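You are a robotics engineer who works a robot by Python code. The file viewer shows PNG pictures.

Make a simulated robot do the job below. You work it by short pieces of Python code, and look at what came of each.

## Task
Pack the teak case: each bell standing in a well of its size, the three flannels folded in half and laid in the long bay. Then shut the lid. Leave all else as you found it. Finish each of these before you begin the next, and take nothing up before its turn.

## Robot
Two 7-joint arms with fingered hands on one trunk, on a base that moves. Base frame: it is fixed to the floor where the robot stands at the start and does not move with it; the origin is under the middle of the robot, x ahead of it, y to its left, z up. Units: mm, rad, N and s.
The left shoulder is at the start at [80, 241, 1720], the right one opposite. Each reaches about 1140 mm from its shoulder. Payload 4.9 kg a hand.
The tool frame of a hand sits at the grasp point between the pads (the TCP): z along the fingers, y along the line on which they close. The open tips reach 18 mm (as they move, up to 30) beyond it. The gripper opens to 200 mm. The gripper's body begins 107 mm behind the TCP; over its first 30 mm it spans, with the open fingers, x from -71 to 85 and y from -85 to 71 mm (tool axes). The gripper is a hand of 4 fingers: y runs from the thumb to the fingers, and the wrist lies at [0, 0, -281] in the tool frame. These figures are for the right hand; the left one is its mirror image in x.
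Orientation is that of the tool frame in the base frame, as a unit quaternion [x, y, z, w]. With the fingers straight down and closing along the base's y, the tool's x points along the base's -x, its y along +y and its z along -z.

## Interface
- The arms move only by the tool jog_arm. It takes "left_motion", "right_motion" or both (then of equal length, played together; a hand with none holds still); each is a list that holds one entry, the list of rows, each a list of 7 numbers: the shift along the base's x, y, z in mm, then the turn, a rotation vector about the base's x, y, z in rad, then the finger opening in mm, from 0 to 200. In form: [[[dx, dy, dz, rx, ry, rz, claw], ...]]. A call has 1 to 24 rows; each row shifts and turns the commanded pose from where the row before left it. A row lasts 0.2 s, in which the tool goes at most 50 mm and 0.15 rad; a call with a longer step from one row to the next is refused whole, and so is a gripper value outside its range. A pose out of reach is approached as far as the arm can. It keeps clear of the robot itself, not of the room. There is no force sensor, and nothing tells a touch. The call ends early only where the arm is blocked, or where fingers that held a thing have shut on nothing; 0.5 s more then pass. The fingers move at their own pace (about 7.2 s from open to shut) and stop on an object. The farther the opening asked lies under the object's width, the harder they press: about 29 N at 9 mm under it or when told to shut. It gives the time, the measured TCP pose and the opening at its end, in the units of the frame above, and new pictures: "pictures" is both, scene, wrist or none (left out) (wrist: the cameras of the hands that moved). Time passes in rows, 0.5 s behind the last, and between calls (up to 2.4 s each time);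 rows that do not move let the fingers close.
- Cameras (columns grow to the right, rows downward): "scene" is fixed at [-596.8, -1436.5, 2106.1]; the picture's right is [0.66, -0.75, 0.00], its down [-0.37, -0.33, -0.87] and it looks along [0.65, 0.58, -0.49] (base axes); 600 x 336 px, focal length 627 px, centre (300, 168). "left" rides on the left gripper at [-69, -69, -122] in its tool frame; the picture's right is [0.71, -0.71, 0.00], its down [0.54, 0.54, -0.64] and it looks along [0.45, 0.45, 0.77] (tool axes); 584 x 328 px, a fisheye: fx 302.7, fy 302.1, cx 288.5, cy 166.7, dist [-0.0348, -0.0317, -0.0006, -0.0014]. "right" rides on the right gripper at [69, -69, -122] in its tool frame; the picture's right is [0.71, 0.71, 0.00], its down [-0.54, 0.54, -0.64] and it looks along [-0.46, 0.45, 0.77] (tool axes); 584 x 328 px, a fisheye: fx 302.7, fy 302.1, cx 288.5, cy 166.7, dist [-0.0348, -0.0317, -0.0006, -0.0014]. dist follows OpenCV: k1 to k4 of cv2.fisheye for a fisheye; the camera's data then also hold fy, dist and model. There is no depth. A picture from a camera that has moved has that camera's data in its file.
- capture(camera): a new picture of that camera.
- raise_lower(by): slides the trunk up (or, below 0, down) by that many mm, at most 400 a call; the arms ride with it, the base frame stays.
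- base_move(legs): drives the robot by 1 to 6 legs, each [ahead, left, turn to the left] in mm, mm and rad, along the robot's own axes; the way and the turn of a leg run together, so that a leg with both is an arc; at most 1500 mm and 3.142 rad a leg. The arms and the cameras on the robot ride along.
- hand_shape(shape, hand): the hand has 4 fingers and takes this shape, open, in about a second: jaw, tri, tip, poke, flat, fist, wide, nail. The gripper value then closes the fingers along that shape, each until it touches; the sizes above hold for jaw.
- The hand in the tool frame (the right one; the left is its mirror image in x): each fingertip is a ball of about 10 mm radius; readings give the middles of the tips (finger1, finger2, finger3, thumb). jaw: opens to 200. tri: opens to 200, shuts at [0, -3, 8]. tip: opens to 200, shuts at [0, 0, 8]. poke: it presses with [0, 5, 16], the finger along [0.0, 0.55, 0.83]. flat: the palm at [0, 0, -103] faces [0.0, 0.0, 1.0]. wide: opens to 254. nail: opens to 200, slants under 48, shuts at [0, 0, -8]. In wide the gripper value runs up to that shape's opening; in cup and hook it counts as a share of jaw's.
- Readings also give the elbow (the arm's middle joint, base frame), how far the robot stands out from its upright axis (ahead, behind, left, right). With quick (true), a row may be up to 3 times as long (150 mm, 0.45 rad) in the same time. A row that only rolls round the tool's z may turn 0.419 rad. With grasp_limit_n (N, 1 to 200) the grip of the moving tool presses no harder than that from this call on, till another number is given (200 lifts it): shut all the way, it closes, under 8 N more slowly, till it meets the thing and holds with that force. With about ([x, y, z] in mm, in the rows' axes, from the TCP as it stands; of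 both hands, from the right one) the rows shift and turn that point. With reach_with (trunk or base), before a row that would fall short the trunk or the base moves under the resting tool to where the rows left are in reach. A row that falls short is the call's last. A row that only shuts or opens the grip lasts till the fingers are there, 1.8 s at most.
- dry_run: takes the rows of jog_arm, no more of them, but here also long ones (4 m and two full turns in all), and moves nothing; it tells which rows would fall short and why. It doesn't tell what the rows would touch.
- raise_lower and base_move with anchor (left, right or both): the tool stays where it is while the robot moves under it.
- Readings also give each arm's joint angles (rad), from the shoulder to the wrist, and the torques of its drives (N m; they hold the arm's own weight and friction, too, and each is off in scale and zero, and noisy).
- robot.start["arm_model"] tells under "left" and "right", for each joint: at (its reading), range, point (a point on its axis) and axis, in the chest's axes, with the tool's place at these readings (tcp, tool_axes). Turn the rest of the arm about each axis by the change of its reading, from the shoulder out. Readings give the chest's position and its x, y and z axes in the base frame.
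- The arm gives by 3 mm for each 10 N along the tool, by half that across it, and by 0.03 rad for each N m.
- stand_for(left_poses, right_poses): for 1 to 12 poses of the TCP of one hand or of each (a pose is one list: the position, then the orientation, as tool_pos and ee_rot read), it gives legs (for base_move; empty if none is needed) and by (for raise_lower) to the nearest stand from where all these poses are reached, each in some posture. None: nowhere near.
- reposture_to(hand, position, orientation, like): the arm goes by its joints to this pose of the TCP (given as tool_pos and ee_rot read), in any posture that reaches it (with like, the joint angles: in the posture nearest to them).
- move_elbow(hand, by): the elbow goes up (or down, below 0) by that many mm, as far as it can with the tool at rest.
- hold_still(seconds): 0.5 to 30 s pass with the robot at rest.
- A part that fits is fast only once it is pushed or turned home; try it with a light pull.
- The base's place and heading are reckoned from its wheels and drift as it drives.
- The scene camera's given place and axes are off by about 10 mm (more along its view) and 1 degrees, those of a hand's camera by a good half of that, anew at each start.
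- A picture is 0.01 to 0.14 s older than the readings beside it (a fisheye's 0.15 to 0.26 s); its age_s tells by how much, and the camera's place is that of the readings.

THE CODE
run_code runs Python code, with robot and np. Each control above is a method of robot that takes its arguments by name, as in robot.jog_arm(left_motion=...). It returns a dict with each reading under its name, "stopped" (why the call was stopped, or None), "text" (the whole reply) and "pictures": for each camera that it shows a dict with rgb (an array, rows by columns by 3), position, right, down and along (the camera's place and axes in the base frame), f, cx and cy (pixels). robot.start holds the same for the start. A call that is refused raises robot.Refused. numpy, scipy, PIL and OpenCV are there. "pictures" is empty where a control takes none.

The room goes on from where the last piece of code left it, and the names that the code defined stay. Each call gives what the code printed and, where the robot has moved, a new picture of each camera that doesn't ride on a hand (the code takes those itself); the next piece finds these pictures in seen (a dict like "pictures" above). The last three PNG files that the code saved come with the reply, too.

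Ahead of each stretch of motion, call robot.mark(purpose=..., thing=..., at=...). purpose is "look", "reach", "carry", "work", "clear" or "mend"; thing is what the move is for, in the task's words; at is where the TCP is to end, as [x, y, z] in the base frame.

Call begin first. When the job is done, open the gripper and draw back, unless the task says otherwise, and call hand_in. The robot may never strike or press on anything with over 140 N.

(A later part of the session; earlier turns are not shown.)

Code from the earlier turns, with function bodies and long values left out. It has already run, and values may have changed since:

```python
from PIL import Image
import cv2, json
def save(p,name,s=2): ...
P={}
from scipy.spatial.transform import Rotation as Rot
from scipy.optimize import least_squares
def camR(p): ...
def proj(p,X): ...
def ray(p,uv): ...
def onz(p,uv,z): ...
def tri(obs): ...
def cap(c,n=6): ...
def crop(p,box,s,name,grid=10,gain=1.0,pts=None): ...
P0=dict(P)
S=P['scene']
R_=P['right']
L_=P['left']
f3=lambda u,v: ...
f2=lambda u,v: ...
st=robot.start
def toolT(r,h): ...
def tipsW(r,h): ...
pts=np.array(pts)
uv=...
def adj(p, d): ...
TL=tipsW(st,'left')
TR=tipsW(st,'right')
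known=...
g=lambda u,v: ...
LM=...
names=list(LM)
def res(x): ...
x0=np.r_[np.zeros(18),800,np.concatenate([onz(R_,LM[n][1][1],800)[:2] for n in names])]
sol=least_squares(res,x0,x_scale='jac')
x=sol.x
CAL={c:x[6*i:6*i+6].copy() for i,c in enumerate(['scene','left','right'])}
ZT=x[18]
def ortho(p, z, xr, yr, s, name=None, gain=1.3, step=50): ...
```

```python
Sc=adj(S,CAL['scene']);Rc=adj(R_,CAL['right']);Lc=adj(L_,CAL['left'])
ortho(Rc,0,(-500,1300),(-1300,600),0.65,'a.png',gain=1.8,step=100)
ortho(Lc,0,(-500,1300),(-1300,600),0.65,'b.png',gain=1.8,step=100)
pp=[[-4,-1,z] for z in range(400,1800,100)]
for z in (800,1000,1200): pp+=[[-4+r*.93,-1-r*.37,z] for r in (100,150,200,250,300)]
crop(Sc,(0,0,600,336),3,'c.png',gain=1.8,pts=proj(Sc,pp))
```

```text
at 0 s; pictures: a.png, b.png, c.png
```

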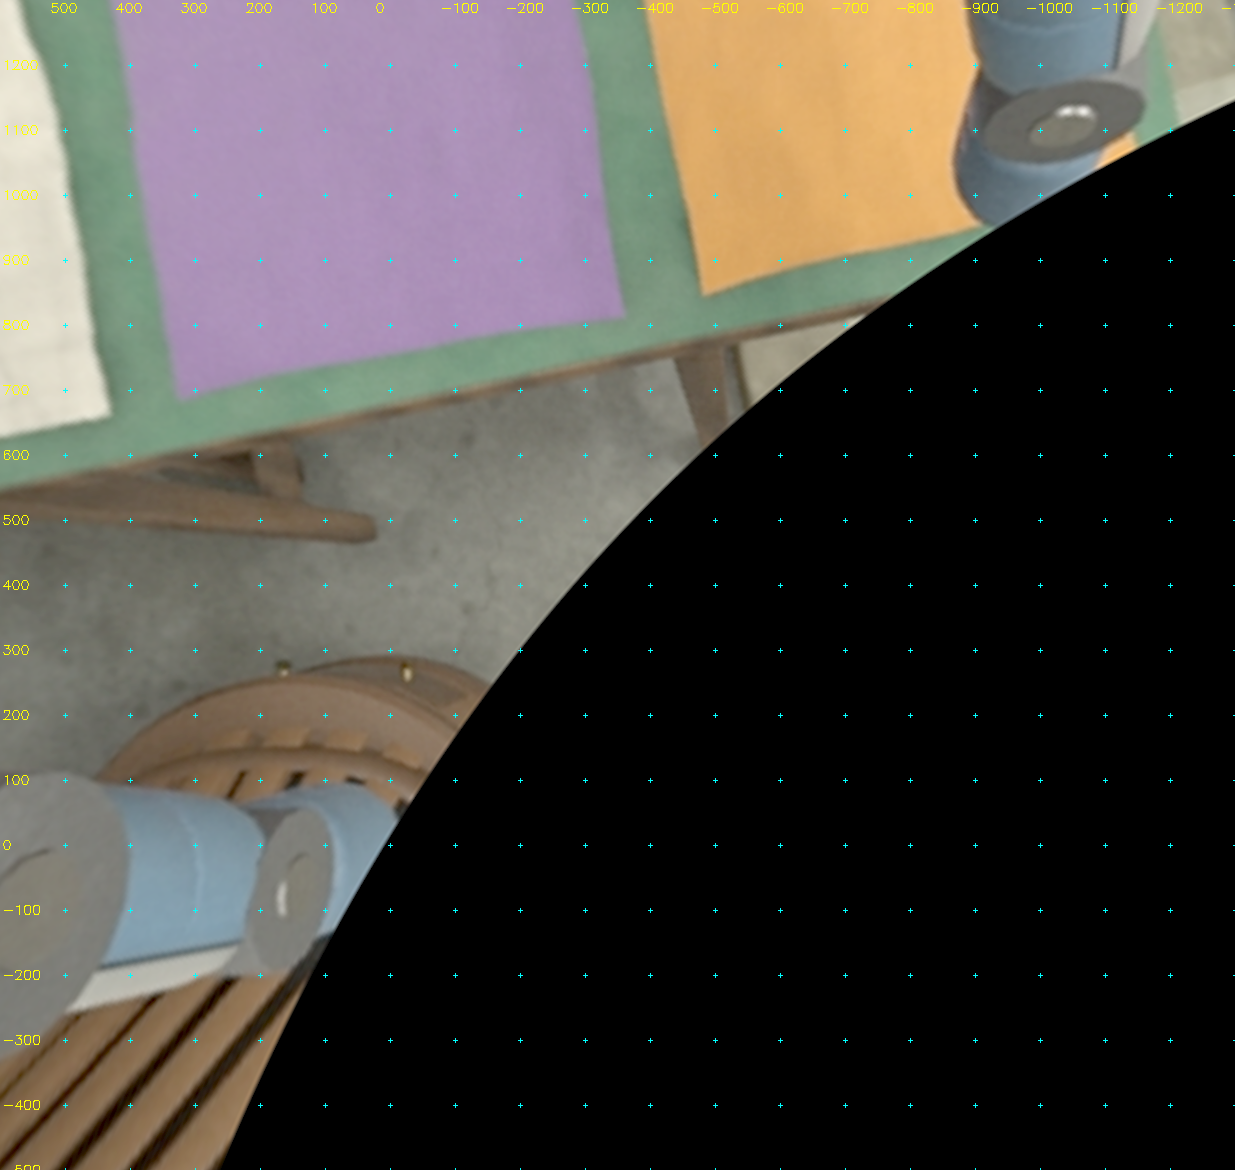

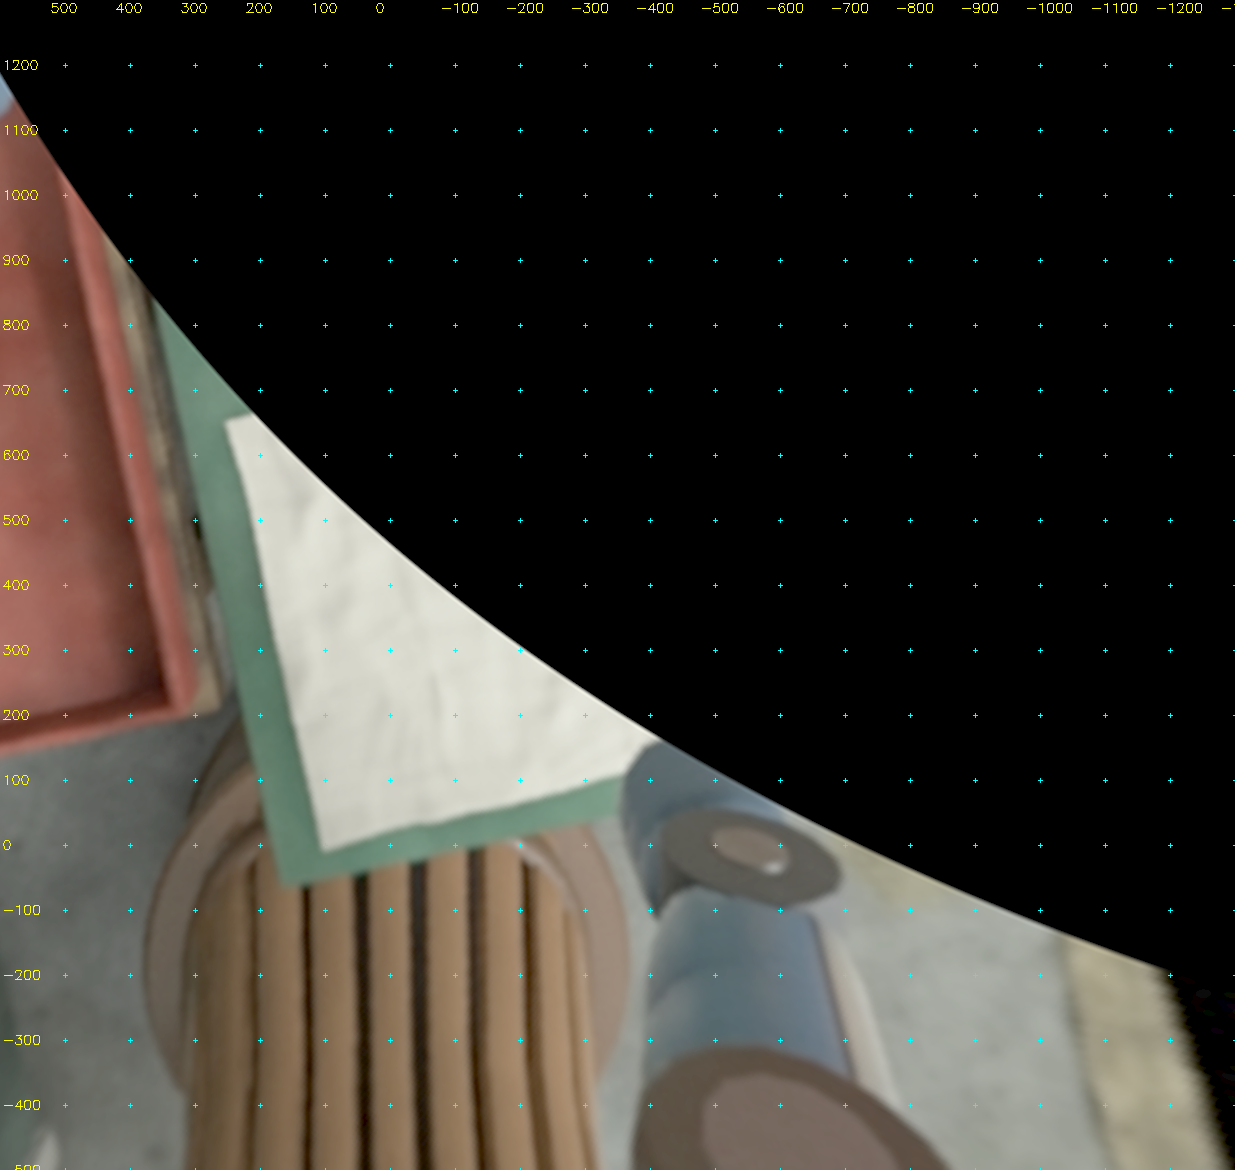

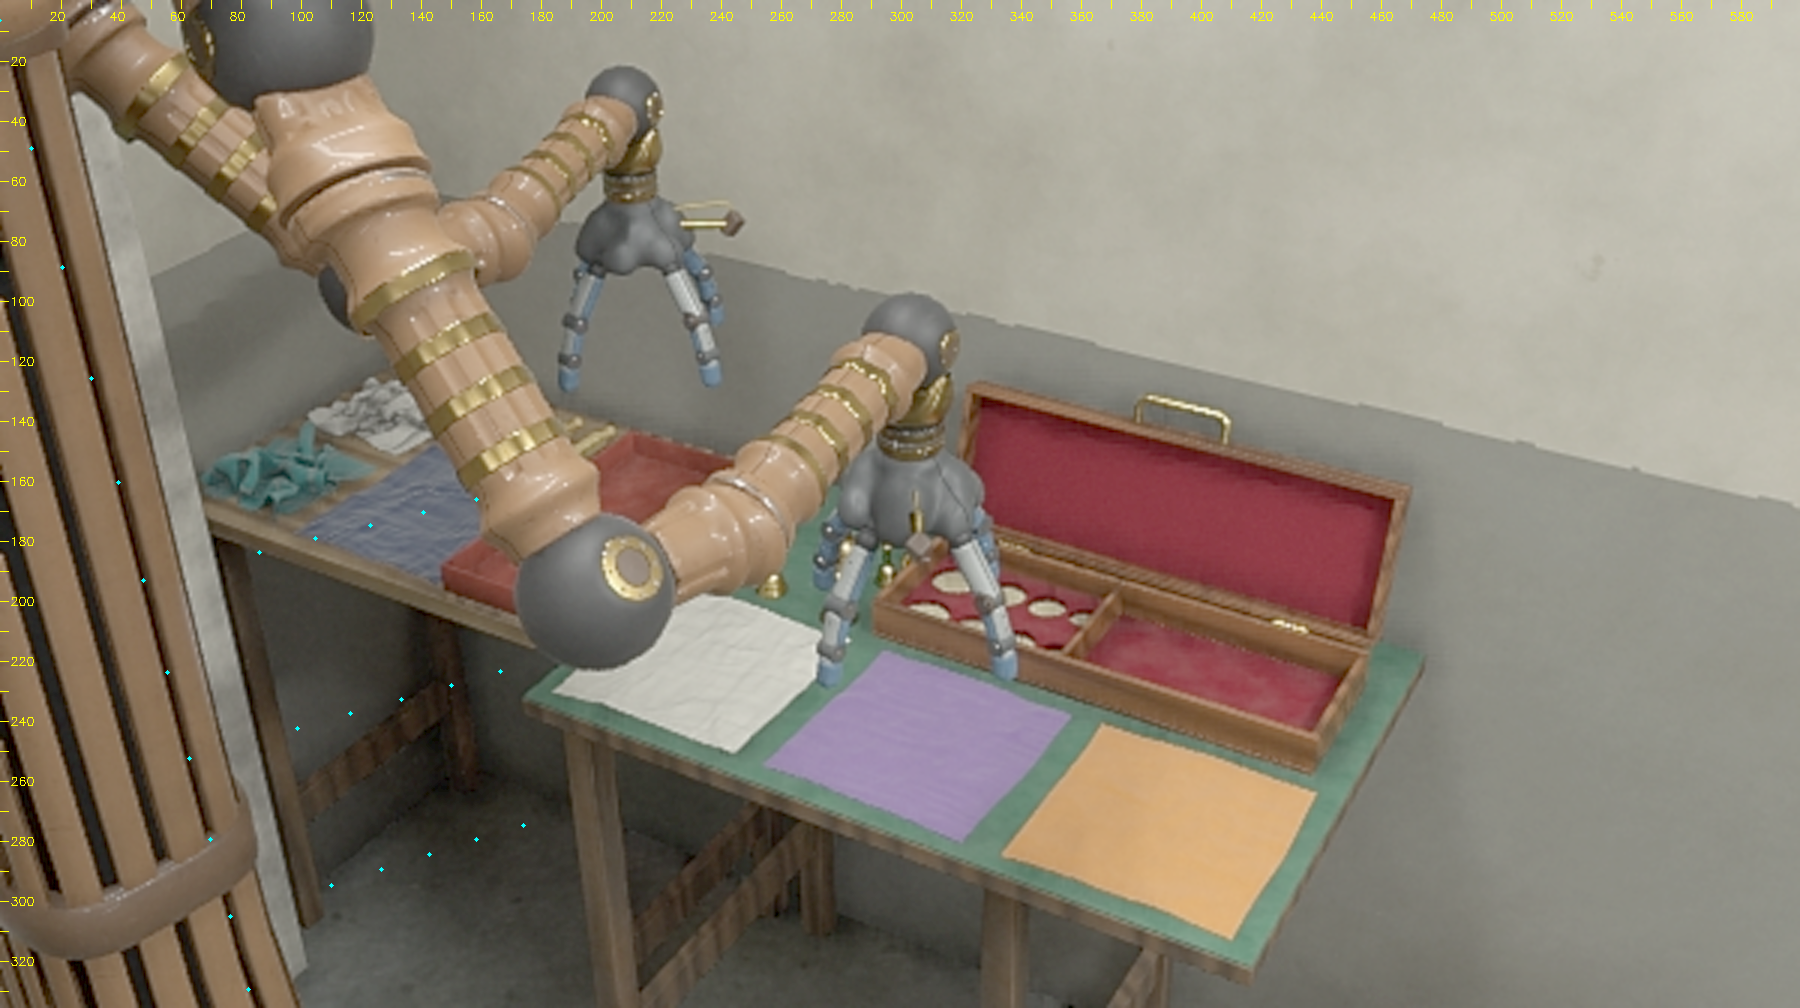

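```python
AM=st['arm_model']
def fk(h,q,full=False):
    m=AM[h]; R=np.eye(3); t=np.zeros(3); pts=[]
    for i in range(7):
        a=np.array(m['axis'][i]); a=a/np.linalg.norm(a); p=np.array(m['point'][i])
        pts.append(R@p+t)
        Ri=Rot.from_rotvec(a*(q[i]-m['at'][i])).as_matrix()
        t=R@(p-Ri@p)+t; R=R@Ri
    T=R@np.array(m['tcp'])+t; A=R@np.array(m['tool_axes']).T
    return (T,A,np.array(pts)) if full else (T,A)
def ik(h,pos,R,chest,cR,q0,w=3.):
    p=cR.T@(np.array(pos)-chest); Rr=cR.T@R; rg=np.array(AM[h]['range'])
    def f(q):
        T,A=fk(h,q); return np.r_[T-p,300*Rot.from_matrix(A@Rr.T).as_rotvec(),w*(q-q0)]
    s=least_squares(f,np.clip(q0,rg[:,0]+.06,rg[:,1]-.06),bounds=(rg[:,0]+.05,rg[:,1]-.05))
    return s.x,np.linalg.norm(s.fun[:6]),cR@fk(h,s.x,True)[2][3]+chest
TH=np.radians(11.7); O=np.array([424,71.,0])
def Rz(a): return Rot.from_rotvec([0,0,a]).as_matrix()
def W(u,v,z): return O+Rz(TH)@np.array([u,v,z],float)
def UV(X): return (np.asarray(X,float)-O)@Rz(TH)
def Rdown(psi_deg,tilt=0,roll=0):
    # psi: heading of tool y in the table frame; tilt>0: fingers point away from the robot; roll>0: fingers point left
    a=np.radians(psi_deg); y=np.array([np.cos(a),np.sin(a),0]); z=np.array([0,0,-1.]); R=np.c_[np.cross(y,z),y,z]
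    return Rz(TH)@Rot.from_rotvec([0,-np.radians(tilt),0]).as_matrix()@Rot.from_rotvec([np.radians(roll),0,0]).as_matrix()@R
ch=W(-305+10,-410,1380); cR=Rz(TH)
ql=np.array([1.2,1.0,-1.4,1.4,0.8,-1.6,-0.5]); qr=ql.copy()
for n,h,X,R in [('look','left',W(330,-230,1000),Rdown(-45)),('far bell','left',W(527,-60,860),Rdown(-45)),('far well','left',W(460,-505,870),Rdown(-45)),('bay L','left',W(440,-590,825),Rdown(-45)),('or L','left',W(40,-630,812),Rdown(-45)),('wh L','left',W(40,-45,812),Rdown(-45)),
  ('bay R','right',W(440,-800,825),Rdown(45)),('or R','right',W(40,-850,812),Rdown(45)),('wh R','right',W(40,-255,812),Rdown(45)),('wh R far','right',W(260,-255,812),Rdown(45))]:
    q,e,el=ik(h,X,R,ch,cR,ql); print(n,q,round(e,1),UV(el).round())
print(W(-305,-410,0))
# lid geometry from scene picture
for n,uv in [('lidTL',g(470,90)),('lidTR',g(1200,262)),('hingeR',g(1135,528)),('frontR top',g(1043,692)),('frontR bot',g(1033,738)),('frontL top',g(303,457)),('frontL bot',g(307,503))]:
    print(n,[UV(onz(Sc,uv,z)).round() for z in (796,850,860,1040,1060)])
```

```text
look [ 0.774  0.992 -1.329  1.915  1.069 -1.957  0.185] 0.0 [  80.   71. 1144.]
far bell [ 0.628  1.065 -1.265  1.017  0.986 -1.544 -0.467] 0.1 [ 125.   36. 1175.]
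far well [ 0.009  1.069 -1.232  1.     0.975 -1.56   0.123] 0.1 [ 179. -201. 1178.]
bay L [-0.219  1.082 -1.215  0.739  0.991 -1.435  0.125] 0.1 [ 164. -290. 1184.]
or L [-0.068  0.582 -1.385  1.782  0.6   -1.851  0.817] 0.1 [  30. -223. 1011.]
wh L [ 1.817  1.075 -2.251  2.359  0.755 -1.522 -0.043] 0.1 [-282.  212. 1143.]
bay R [ 0.898  0.938 -1.361  1.314  0.912 -1.585 -0.443] 0.0 [  40. -908. 1125.]
or R [ 1.817  1.271 -2.238  2.271  0.895 -1.307 -0.134] 0.1 [ -291. -1062.  1225.]
wh R [ 0.216  0.424 -1.489  1.951  0.461 -1.947  0.661] 0.1 [ -27. -647.  975.]
wh R far [ 0.101  0.786 -1.336  1.51   0.77  -1.69   0.474] 0.1 [ 106. -640. 1073.]
[ 208.48  -392.331    0.   ]
lidTL [array([945., -85., 796.]), array([ 853., -133.,  850.]), array([ 835., -142.,  860.]), array([ 527., -304., 1040.]), array([ 493., -322., 1060.])]
lidTR [array([ 965., -753.,  796.]), array([ 872., -774.,  850.]), array([ 854., -778.,  860.]), array([ 543., -848., 1040.]), array([ 509., -856., 1060.])]
hingeR [array([ 573., -824.,  796.]), array([ 496., -842.,  850.]), array([ 481., -846.,  860.]), array([ 224., -906., 1040.]), array([ 196., -913., 1060.])]
frontR top [array([ 359., -830.,  796.]), array([ 291., -848.,  850.]), array([ 278., -851.,  860.]), array([  51., -910., 1040.]), array([  25., -917., 1060.])]
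frontR bot [array([ 310., -840.,  796.]), array([ 244., -858.,  850.]), array([ 231., -861.,  860.]), array([  10., -919., 1040.]), array([ -14., -925., 1060.])]
frontL top [array([ 359., -255.,  796.]), array([ 291., -297.,  850.]), array([ 278., -304.,  860.]), array([  50., -443., 1040.]), array([  25., -458., 1060.])]
frontL bot [array([ 309., -288.,  796.]), array([ 243., -329.,  850.]), array([ 230., -336.,  860.]), array([  10., -470., 1040.]), array([ -15., -485., 1060.])]
at 0 s; pictures: none, as the robot has not moved
```

```python
def show(r,hs=('left','right')):
    print('t',r['time_s'],'stopped',r['stopped'])
    for h in hs: print(h,'uvz',UV(r[h+'_tool_pos']).round(1),'w',r[h+'_gripper_width'],'q',r[h+'_joint angles'],'elb',UV(r[h+'_elbow']).round())
D=np.array([208.5+4.3,-392.3+1,0]); way=Rz(-TH/2)@D*(TH/2)/np.sin(TH/2)
robot.mark(purpose='reach',thing='bells',at=[838,-177,1162])
r=robot.base_move(legs=[[float(way[0]),float(way[1]),float(TH)]])
print(r['text']); show(r); last=r
P1={c:cap(c,6) for c in ('scene','left','right')}; r1=r
save(P1['left'],'a.png');save(P1['right'],'b.png')
```

```text
time_s: 7.3
left_tool_pos: [813.2, -149.2, 1162.7]
left_ee_rot: [-0.091, 0.996, 0.001, -0.002]
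left_gripper_width: 200.0
left_shape: jaw
left_fingertips: [[-110.0, -0.5, 8.5], [0.1, 110.0, 7.8], [110.0, -0.1, 8.7], [-0.4, -110.2, 8.2]]
left_joint angles: [-1.126, 0.794, 1.405, 1.621, -0.792, -1.723, 1.208]
left_joint torques: [1.26, 27.21, -9.15, 7.62, 0.01, -0.07, -0.06]
left_elbow: [441.0, -335.0, 1411.0]
right_tool_pos: [743.4, -729.2, 1124.9]
right_ee_rot: [-0.091, 0.996, 0.001, -0.001]
right_gripper_width: 200.0
right_shape: jaw
right_fingertips: [[108.4, -0.6, 7.8], [0.0, 109.0, 7.8], [-109.0, -0.1, 8.8], [0.2, -111.0, 7.5]]
right_joint angles: [1.735, 0.752, -1.784, 1.934, 0.738, -1.695, -1.335]
right_joint torques: [2.44, 18.03, 11.3, 10.37, 0.11, -0.14, -0.09]
right_elbow: [350.0, -869.0, 1388.0]
trunk travel left (down, up): [-738.0, 102.0]
robot x, y, heading: [182.1, -347.1, 0.18]
stands out: [780.0, 300.0, 350.0, 630.0]
chest position: [188.9, -350.8, 1719.8]
chest axes: [[0.9838, 0.179, -0.0032], [-0.179, 0.9838, 0.0026], [0.0036, -0.0019, 1.0]]
stopped in leg 1: the robot was blocked (the scanner: something stands in the base's way); the commanded pose is now the measured one
t 7.3 stopped stopped in leg 1: the robot was blocked (the scanner: something stands in the base's way); the commanded pose is now the measured one
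left uvz [ 336.5 -294.5 1162.7] w 200.0 q [-1.126, 0.794, 1.405, 1.621, -0.792, -1.723, 1.208] elb [ -66. -401. 1411.]
right uvz [ 150.5 -848.3 1124.9] w 200.0 q [1.735, 0.752, -1.784, 1.934, 0.738, -1.695, -1.335] elb [-263. -905. 1388.]
at 7 s; pictures: scene, a.png, b.png
```

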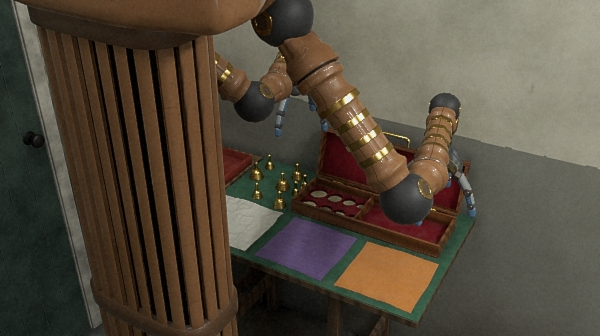

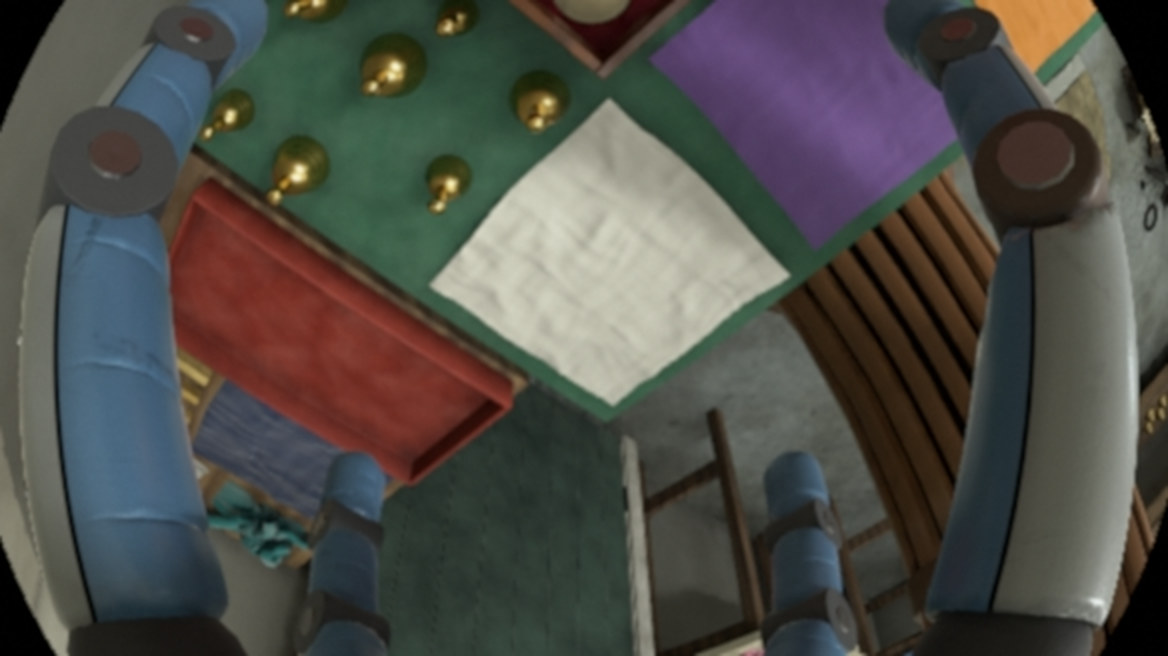

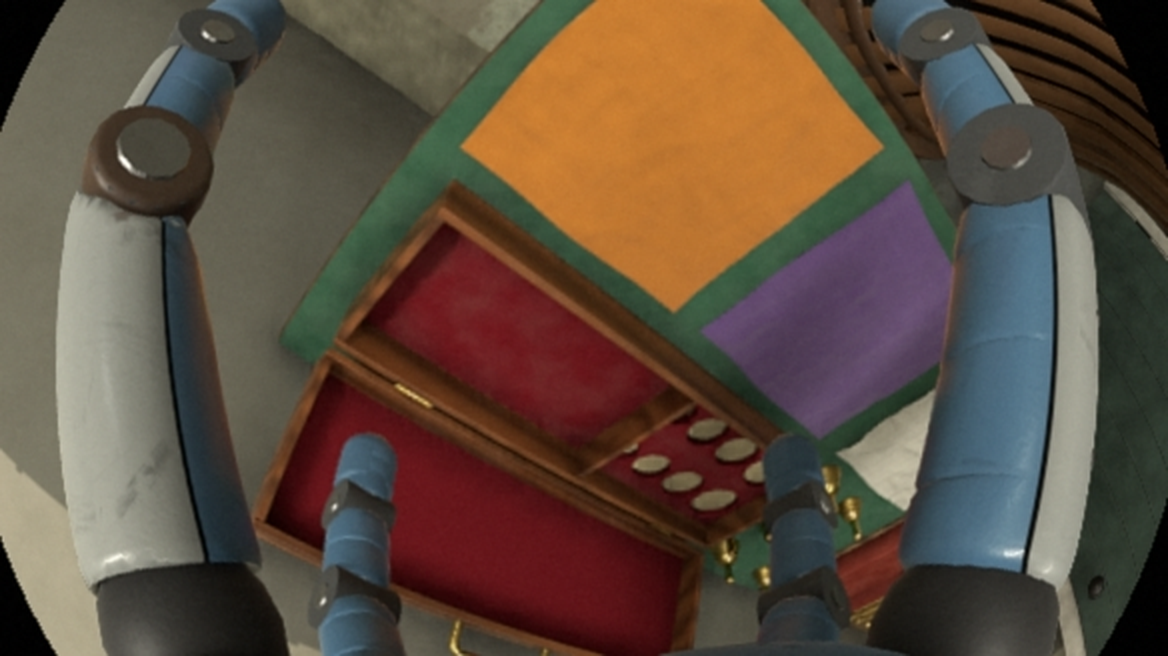

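```python
def chestof(r): return np.array(r['chest position']),np.array(r['chest axes']).T
ch,cR=chestof(r1)
print(fk('left',r1['left_joint angles'])[0]@cR.T+ch, r1['left_tool_pos'])
tgt=W(315,-235,1000+340); Rt=Rdown(-45)
q1,e,el=ik('left',tgt,Rt,ch,cR,np.array([0.8,1.2,-1.5,1.8,1.1,-1.8,0.2])); print(q1,e,UV(el))
q0=np.array(r1['left_joint angles'])
for s in np.linspace(0,1,11):
    T,A,pp=fk('left',q0+(q1-q0)*s,True); print(round(s,1),UV(cR@T+ch).round(),(cR@A)[:,2],UV(cR@pp[3]+ch).round())
ch2=ch-[0,0,340]
for z in (1125,1000): print(ik('right',np.r_[r1['right_tool_pos'][:2],z],Rot.from_quat(r1['right_ee_rot']).as_matrix(),ch2,cR,np.array(r1['right_joint angles'])))
crop(adj(P1['scene'],CAL['scene']),(220,130,400,250),7,'a.png',gain=1.3)
```

```text
[ 809.066 -146.443 1164.998] [813.2, -149.2, 1162.7]
[ 0.729  1.14  -1.448  1.893  1.19  -1.811  0.33 ] 0.006662902680397482 [ 102.299  111.321 1537.673]
0.0 [ 333. -291. 1165.] [ 0.001  0.001 -1.   ] [ -66. -401. 1411.]
0.1 [ 445. -307. 1289.] [ 0.284 -0.058 -0.957] [ -10. -382. 1431.]
0.2 [ 521. -315. 1425.] [ 0.517 -0.096 -0.851] [  41. -352. 1450.]
0.3 [ 559. -324. 1551.] [ 0.679 -0.129 -0.723] [  85. -312. 1469.]
0.4 [ 566. -341. 1648.] [ 0.768 -0.167 -0.618] [ 120. -264. 1486.]
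0.5 [ 551. -366. 1700.] [ 0.794 -0.208 -0.572] [ 146. -209. 1500.]
0.6 [ 526. -388. 1699.] [ 0.764 -0.235 -0.602] [ 162. -149. 1512.]
0.7 [ 496. -395. 1648.] [ 0.678 -0.227 -0.699] [ 166.  -85. 1522.]
0.8 [ 457. -373. 1558.] [ 0.528 -0.174 -0.831] [ 158.  -19. 1529.]
0.9 [ 400. -318. 1447.] [ 0.301 -0.087 -0.95 ] [ 137.   47. 1534.]
1.0 [ 315. -235. 1340.] [ 0. -0. -1.] [ 102.  111. 1538.]
(array([ 1.506,  1.262, -1.309,  2.191,  1.461, -1.957, -0.95 ]), np.float64(0.04646053304207831), array([ 447.265, -977.081, 1254.365]))
(array([ 1.574,  0.999, -1.464,  2.164,  1.129, -1.957, -1.102]), np.float64(0.031800209536151376), array([ 411.653, -935.568, 1141.732]))
at 7 s; pictures: a.png
```

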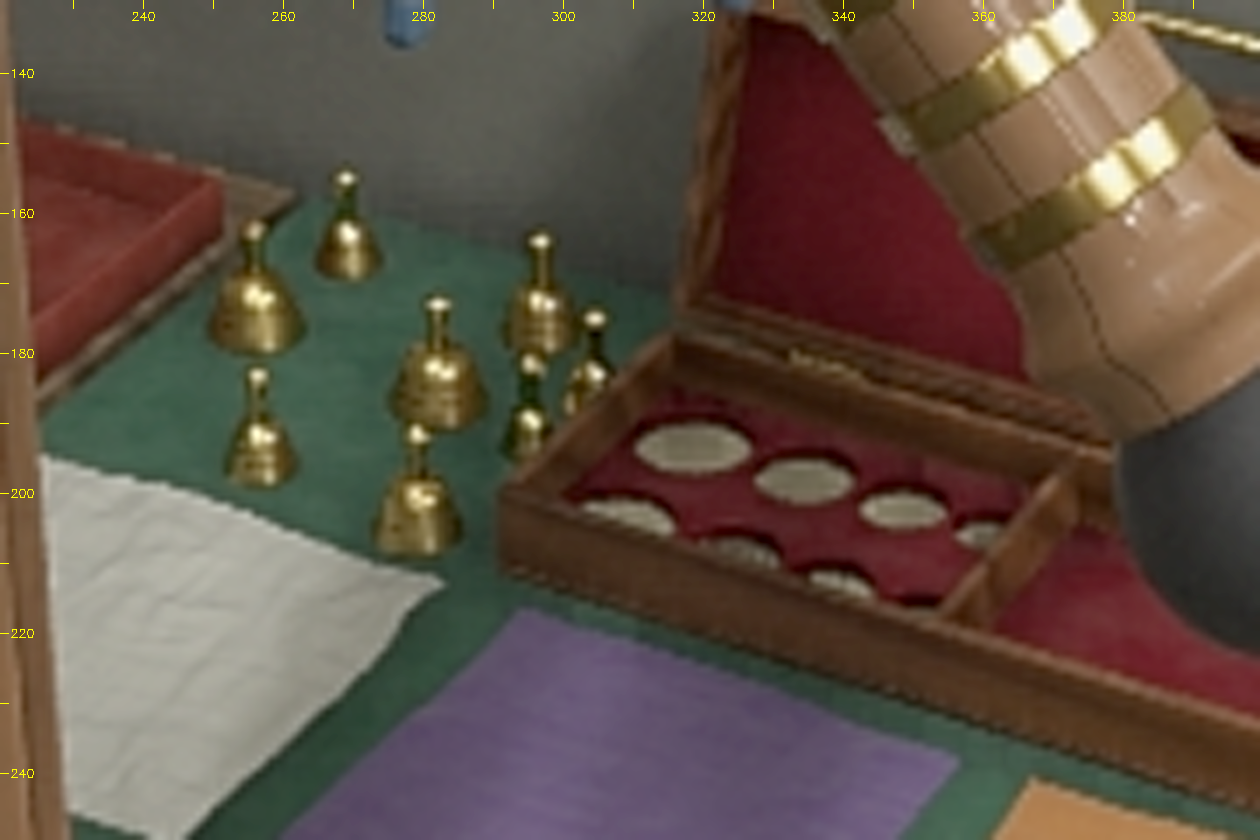

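```python
Rc1=adj(P1['right'],CAL['right'])
for uv in [f2(290,28),f2(360,70),f2(432,114)]: print(UV(onz(Rc1,uv,0)).round())
for uv in [f3(840,917),f3(905,940),f3(500,775)]: print(UV(onz(Sc,uv,0)).round())
print(UV(onz(Rc1,f2(281,340),796)).round())
import time
rows=[[0,0,-100,0,0,-2.33,60]]
print(robot.dry_run(left_motion=[rows])['text'])
```

```text
[  645. -1247.     0.]
[  630. -1044.     0.]
[ 612. -849.    0.]
[576. -54.   0.]
[ 582. -170.    0.]
[585. 653.   0.]
[ 587. -877.  796.]
every row is in reach
left fingertips at the last pose, as now bent (base frame): [[752.0, -240.0, 1055.0], [904.0, -208.0, 1056.0], [872.0, -56.0, 1056.0], [720.0, -88.0, 1055.0]]
at 7 s; pictures: scene
```

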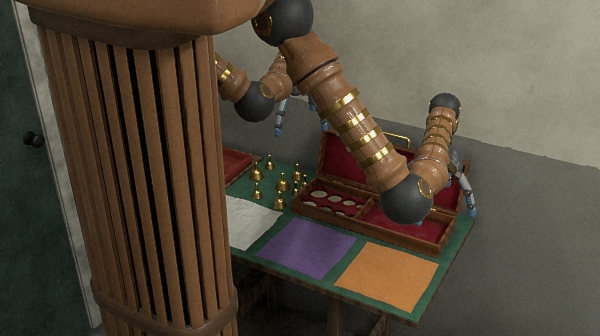

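```python
def pose(h,r=None):
    r=r or last; return np.array(r[h+'_tool_pos'],float),Rot.from_quat(r[h+'_ee_rot']).as_matrix()
CMD={}
def sync(r=None):
    r=r or last
    for h in ('left','right'):
        t,R=pose(h,r); CMD[h]=[t,R,CMD[h][2] if h in CMD else r[h+'_gripper_width']]
sync()
def seg(h,wps,start=None):
    # wps: list of (pos,R,grip,nrows[,ease]); returns list of absolute poses
    t,R,gp=start or CMD[h]; out=[]
    for w in wps:
        t1=t if w[0] is None else np.array(w[0],float); R1=R if w[1] is None else w[1]; g1=gp if w[2] is None else w[2]; n=w[3]
        ease=w[4] if len(w)>4 else 'lin'
        rv=Rot.from_matrix(R1@R.T).as_rotvec()
        for i in range(1,n+1):
            s=i/n
            if ease=='io': s=.5*s+.5*(1-np.cos(np.pi*s))/2
            if ease=='o': s=.4*s+.6*np.sin(np.pi/2*s)
            if ease=='i': s=.4*s+.6*(1-np.cos(np.pi/2*s))
            out.append((t+(t1-t)*s,Rot.from_rotvec(rv*s).as_matrix()@R,g1))
        t,R,gp=t1,R1,g1
    return out
def torows(h,ab):
    t,R,_=CMD[h]; rows=[]
    for t1,R1,g1 in ab:
        rows.append([*map(float,t1-t),*map(float,Rot.from_matrix(R1@R.T).as_rotvec()),float(g1)]); t,R=t1,R1
    return rows
def play(L=None,R=None,dry=False,**kw):
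    global last
    A={h:a for h,a in (('left',L),('right',R)) if a is not None}
    n=max(len(a) for a in A.values())
    for h in A: A[h]=list(A[h])+[A[h][-1]]*(n-len(A[h]))
    rows={h:torows(h,A[h]) for h in A}
    for h in rows:
        a=np.array(rows[h]); ms=np.linalg.norm(a[:,:3],axis=1).max(); mr=np.linalg.norm(a[:,3:6],axis=1).max()
        assert ms<=50 and mr<=.15,(h,ms,mr)
    if dry:
        print(robot.dry_run(**{h+'_motion':[rows[h][:24]] for h in rows})['text']); return
    for i in range(0,n,24):
        r=robot.jog_arm(**{h+'_motion':[rows[h][i:i+24]] for h in rows},**kw); last=r
        for h in A: CMD[h]=list(A[h][min(n,i+24)-1])
        if r['stopped']:
            print('STOPPED',r['stopped']); sync(r); break
    show(r,list(A))
    for h in A:
        t,R_m=pose(h); print('  err',(t-CMD[h][0]).round(1),np.degrees(Rot.from_matrix(R_m@CMD[h][1].T).as_rotvec()).round(2))
    return r
def mark(p,thing,at): robot.mark(purpose=p,thing=thing,at=[round(float(a),1) for a in at])
tgt=W(300,-240,1030)
mark('reach','bell',tgt)
ab=seg('left',[(tgt,Rdown(-45),200,21,'io')])
play(L=ab,dry=True)
play(L=ab)
V=[]
def view(h,n=6):
    p=cap(h,n); p['cam']=h; p['r']=last; V.append(p); print('view',len(V)-1); return p
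p=view('left'); crop(p,(0,0,584,328),3,'a.png',gain=1.3)
```

```text
every row is in reach
left fingertips at the last pose, as now bent (base frame): [[704.0, -194.0, 1023.0], [857.0, -163.0, 1022.0], [825.0, -10.0, 1022.0], [673.0, -42.0, 1023.0]]
t 12.6 stopped None
left uvz [ 298.3 -238.1 1030.4] w 200.0 q [-0.965, 0.312, 1.004, 1.529, -0.264, -1.696, -0.81] elb [-119. -236. 1301.]
  err [-2.   1.5  0.4] [-0.01  0.26  0.02]
view 0
at 13 s; pictures: scene, a.png
```

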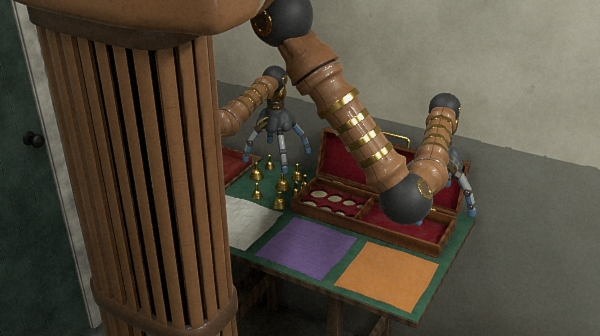

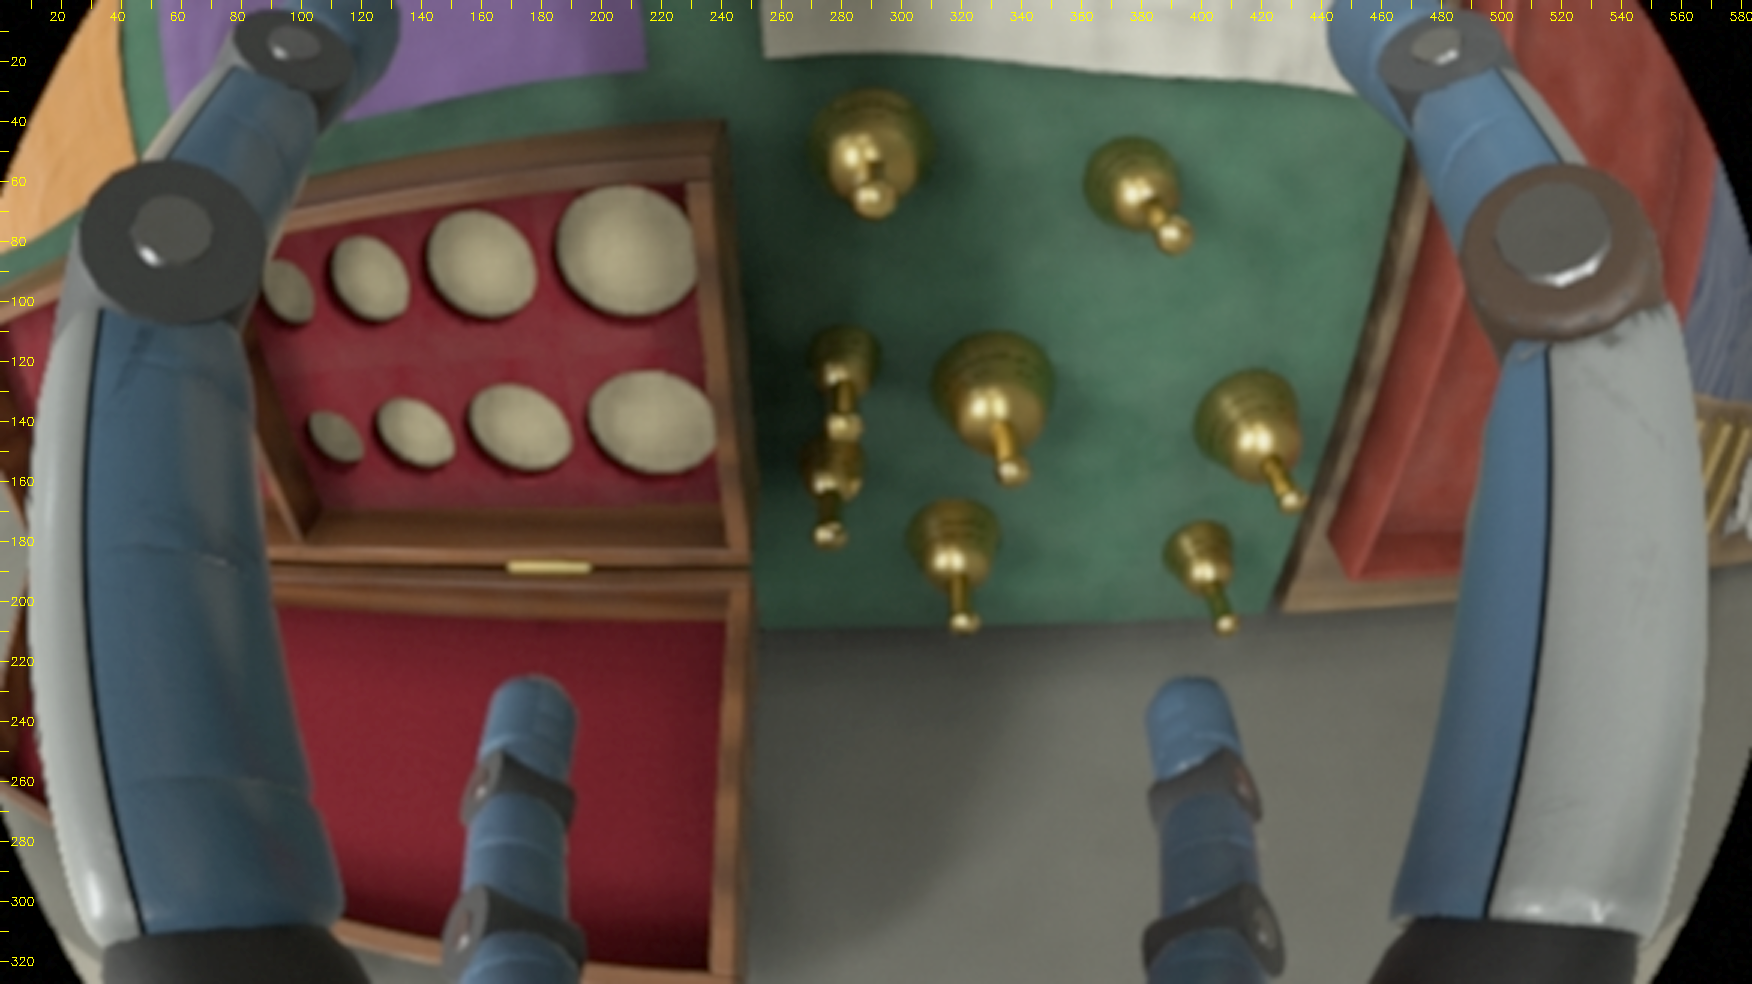

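```python
t,R=pose('left'); print(R.T@(V[0]['position']-t))
crop(V[0],(240,10,450,220),6,'a.png',gain=1.4)
crop(V[0],(70,10,270,210),6,'b.png',gain=1.4)
crop(P1['left'],(90,0,420,215),5,'c.png',gain=1.4)
```

```text
[ -68.555  -69.052 -122.072]
at 13 s; pictures: a.png, b.png, c.png
```

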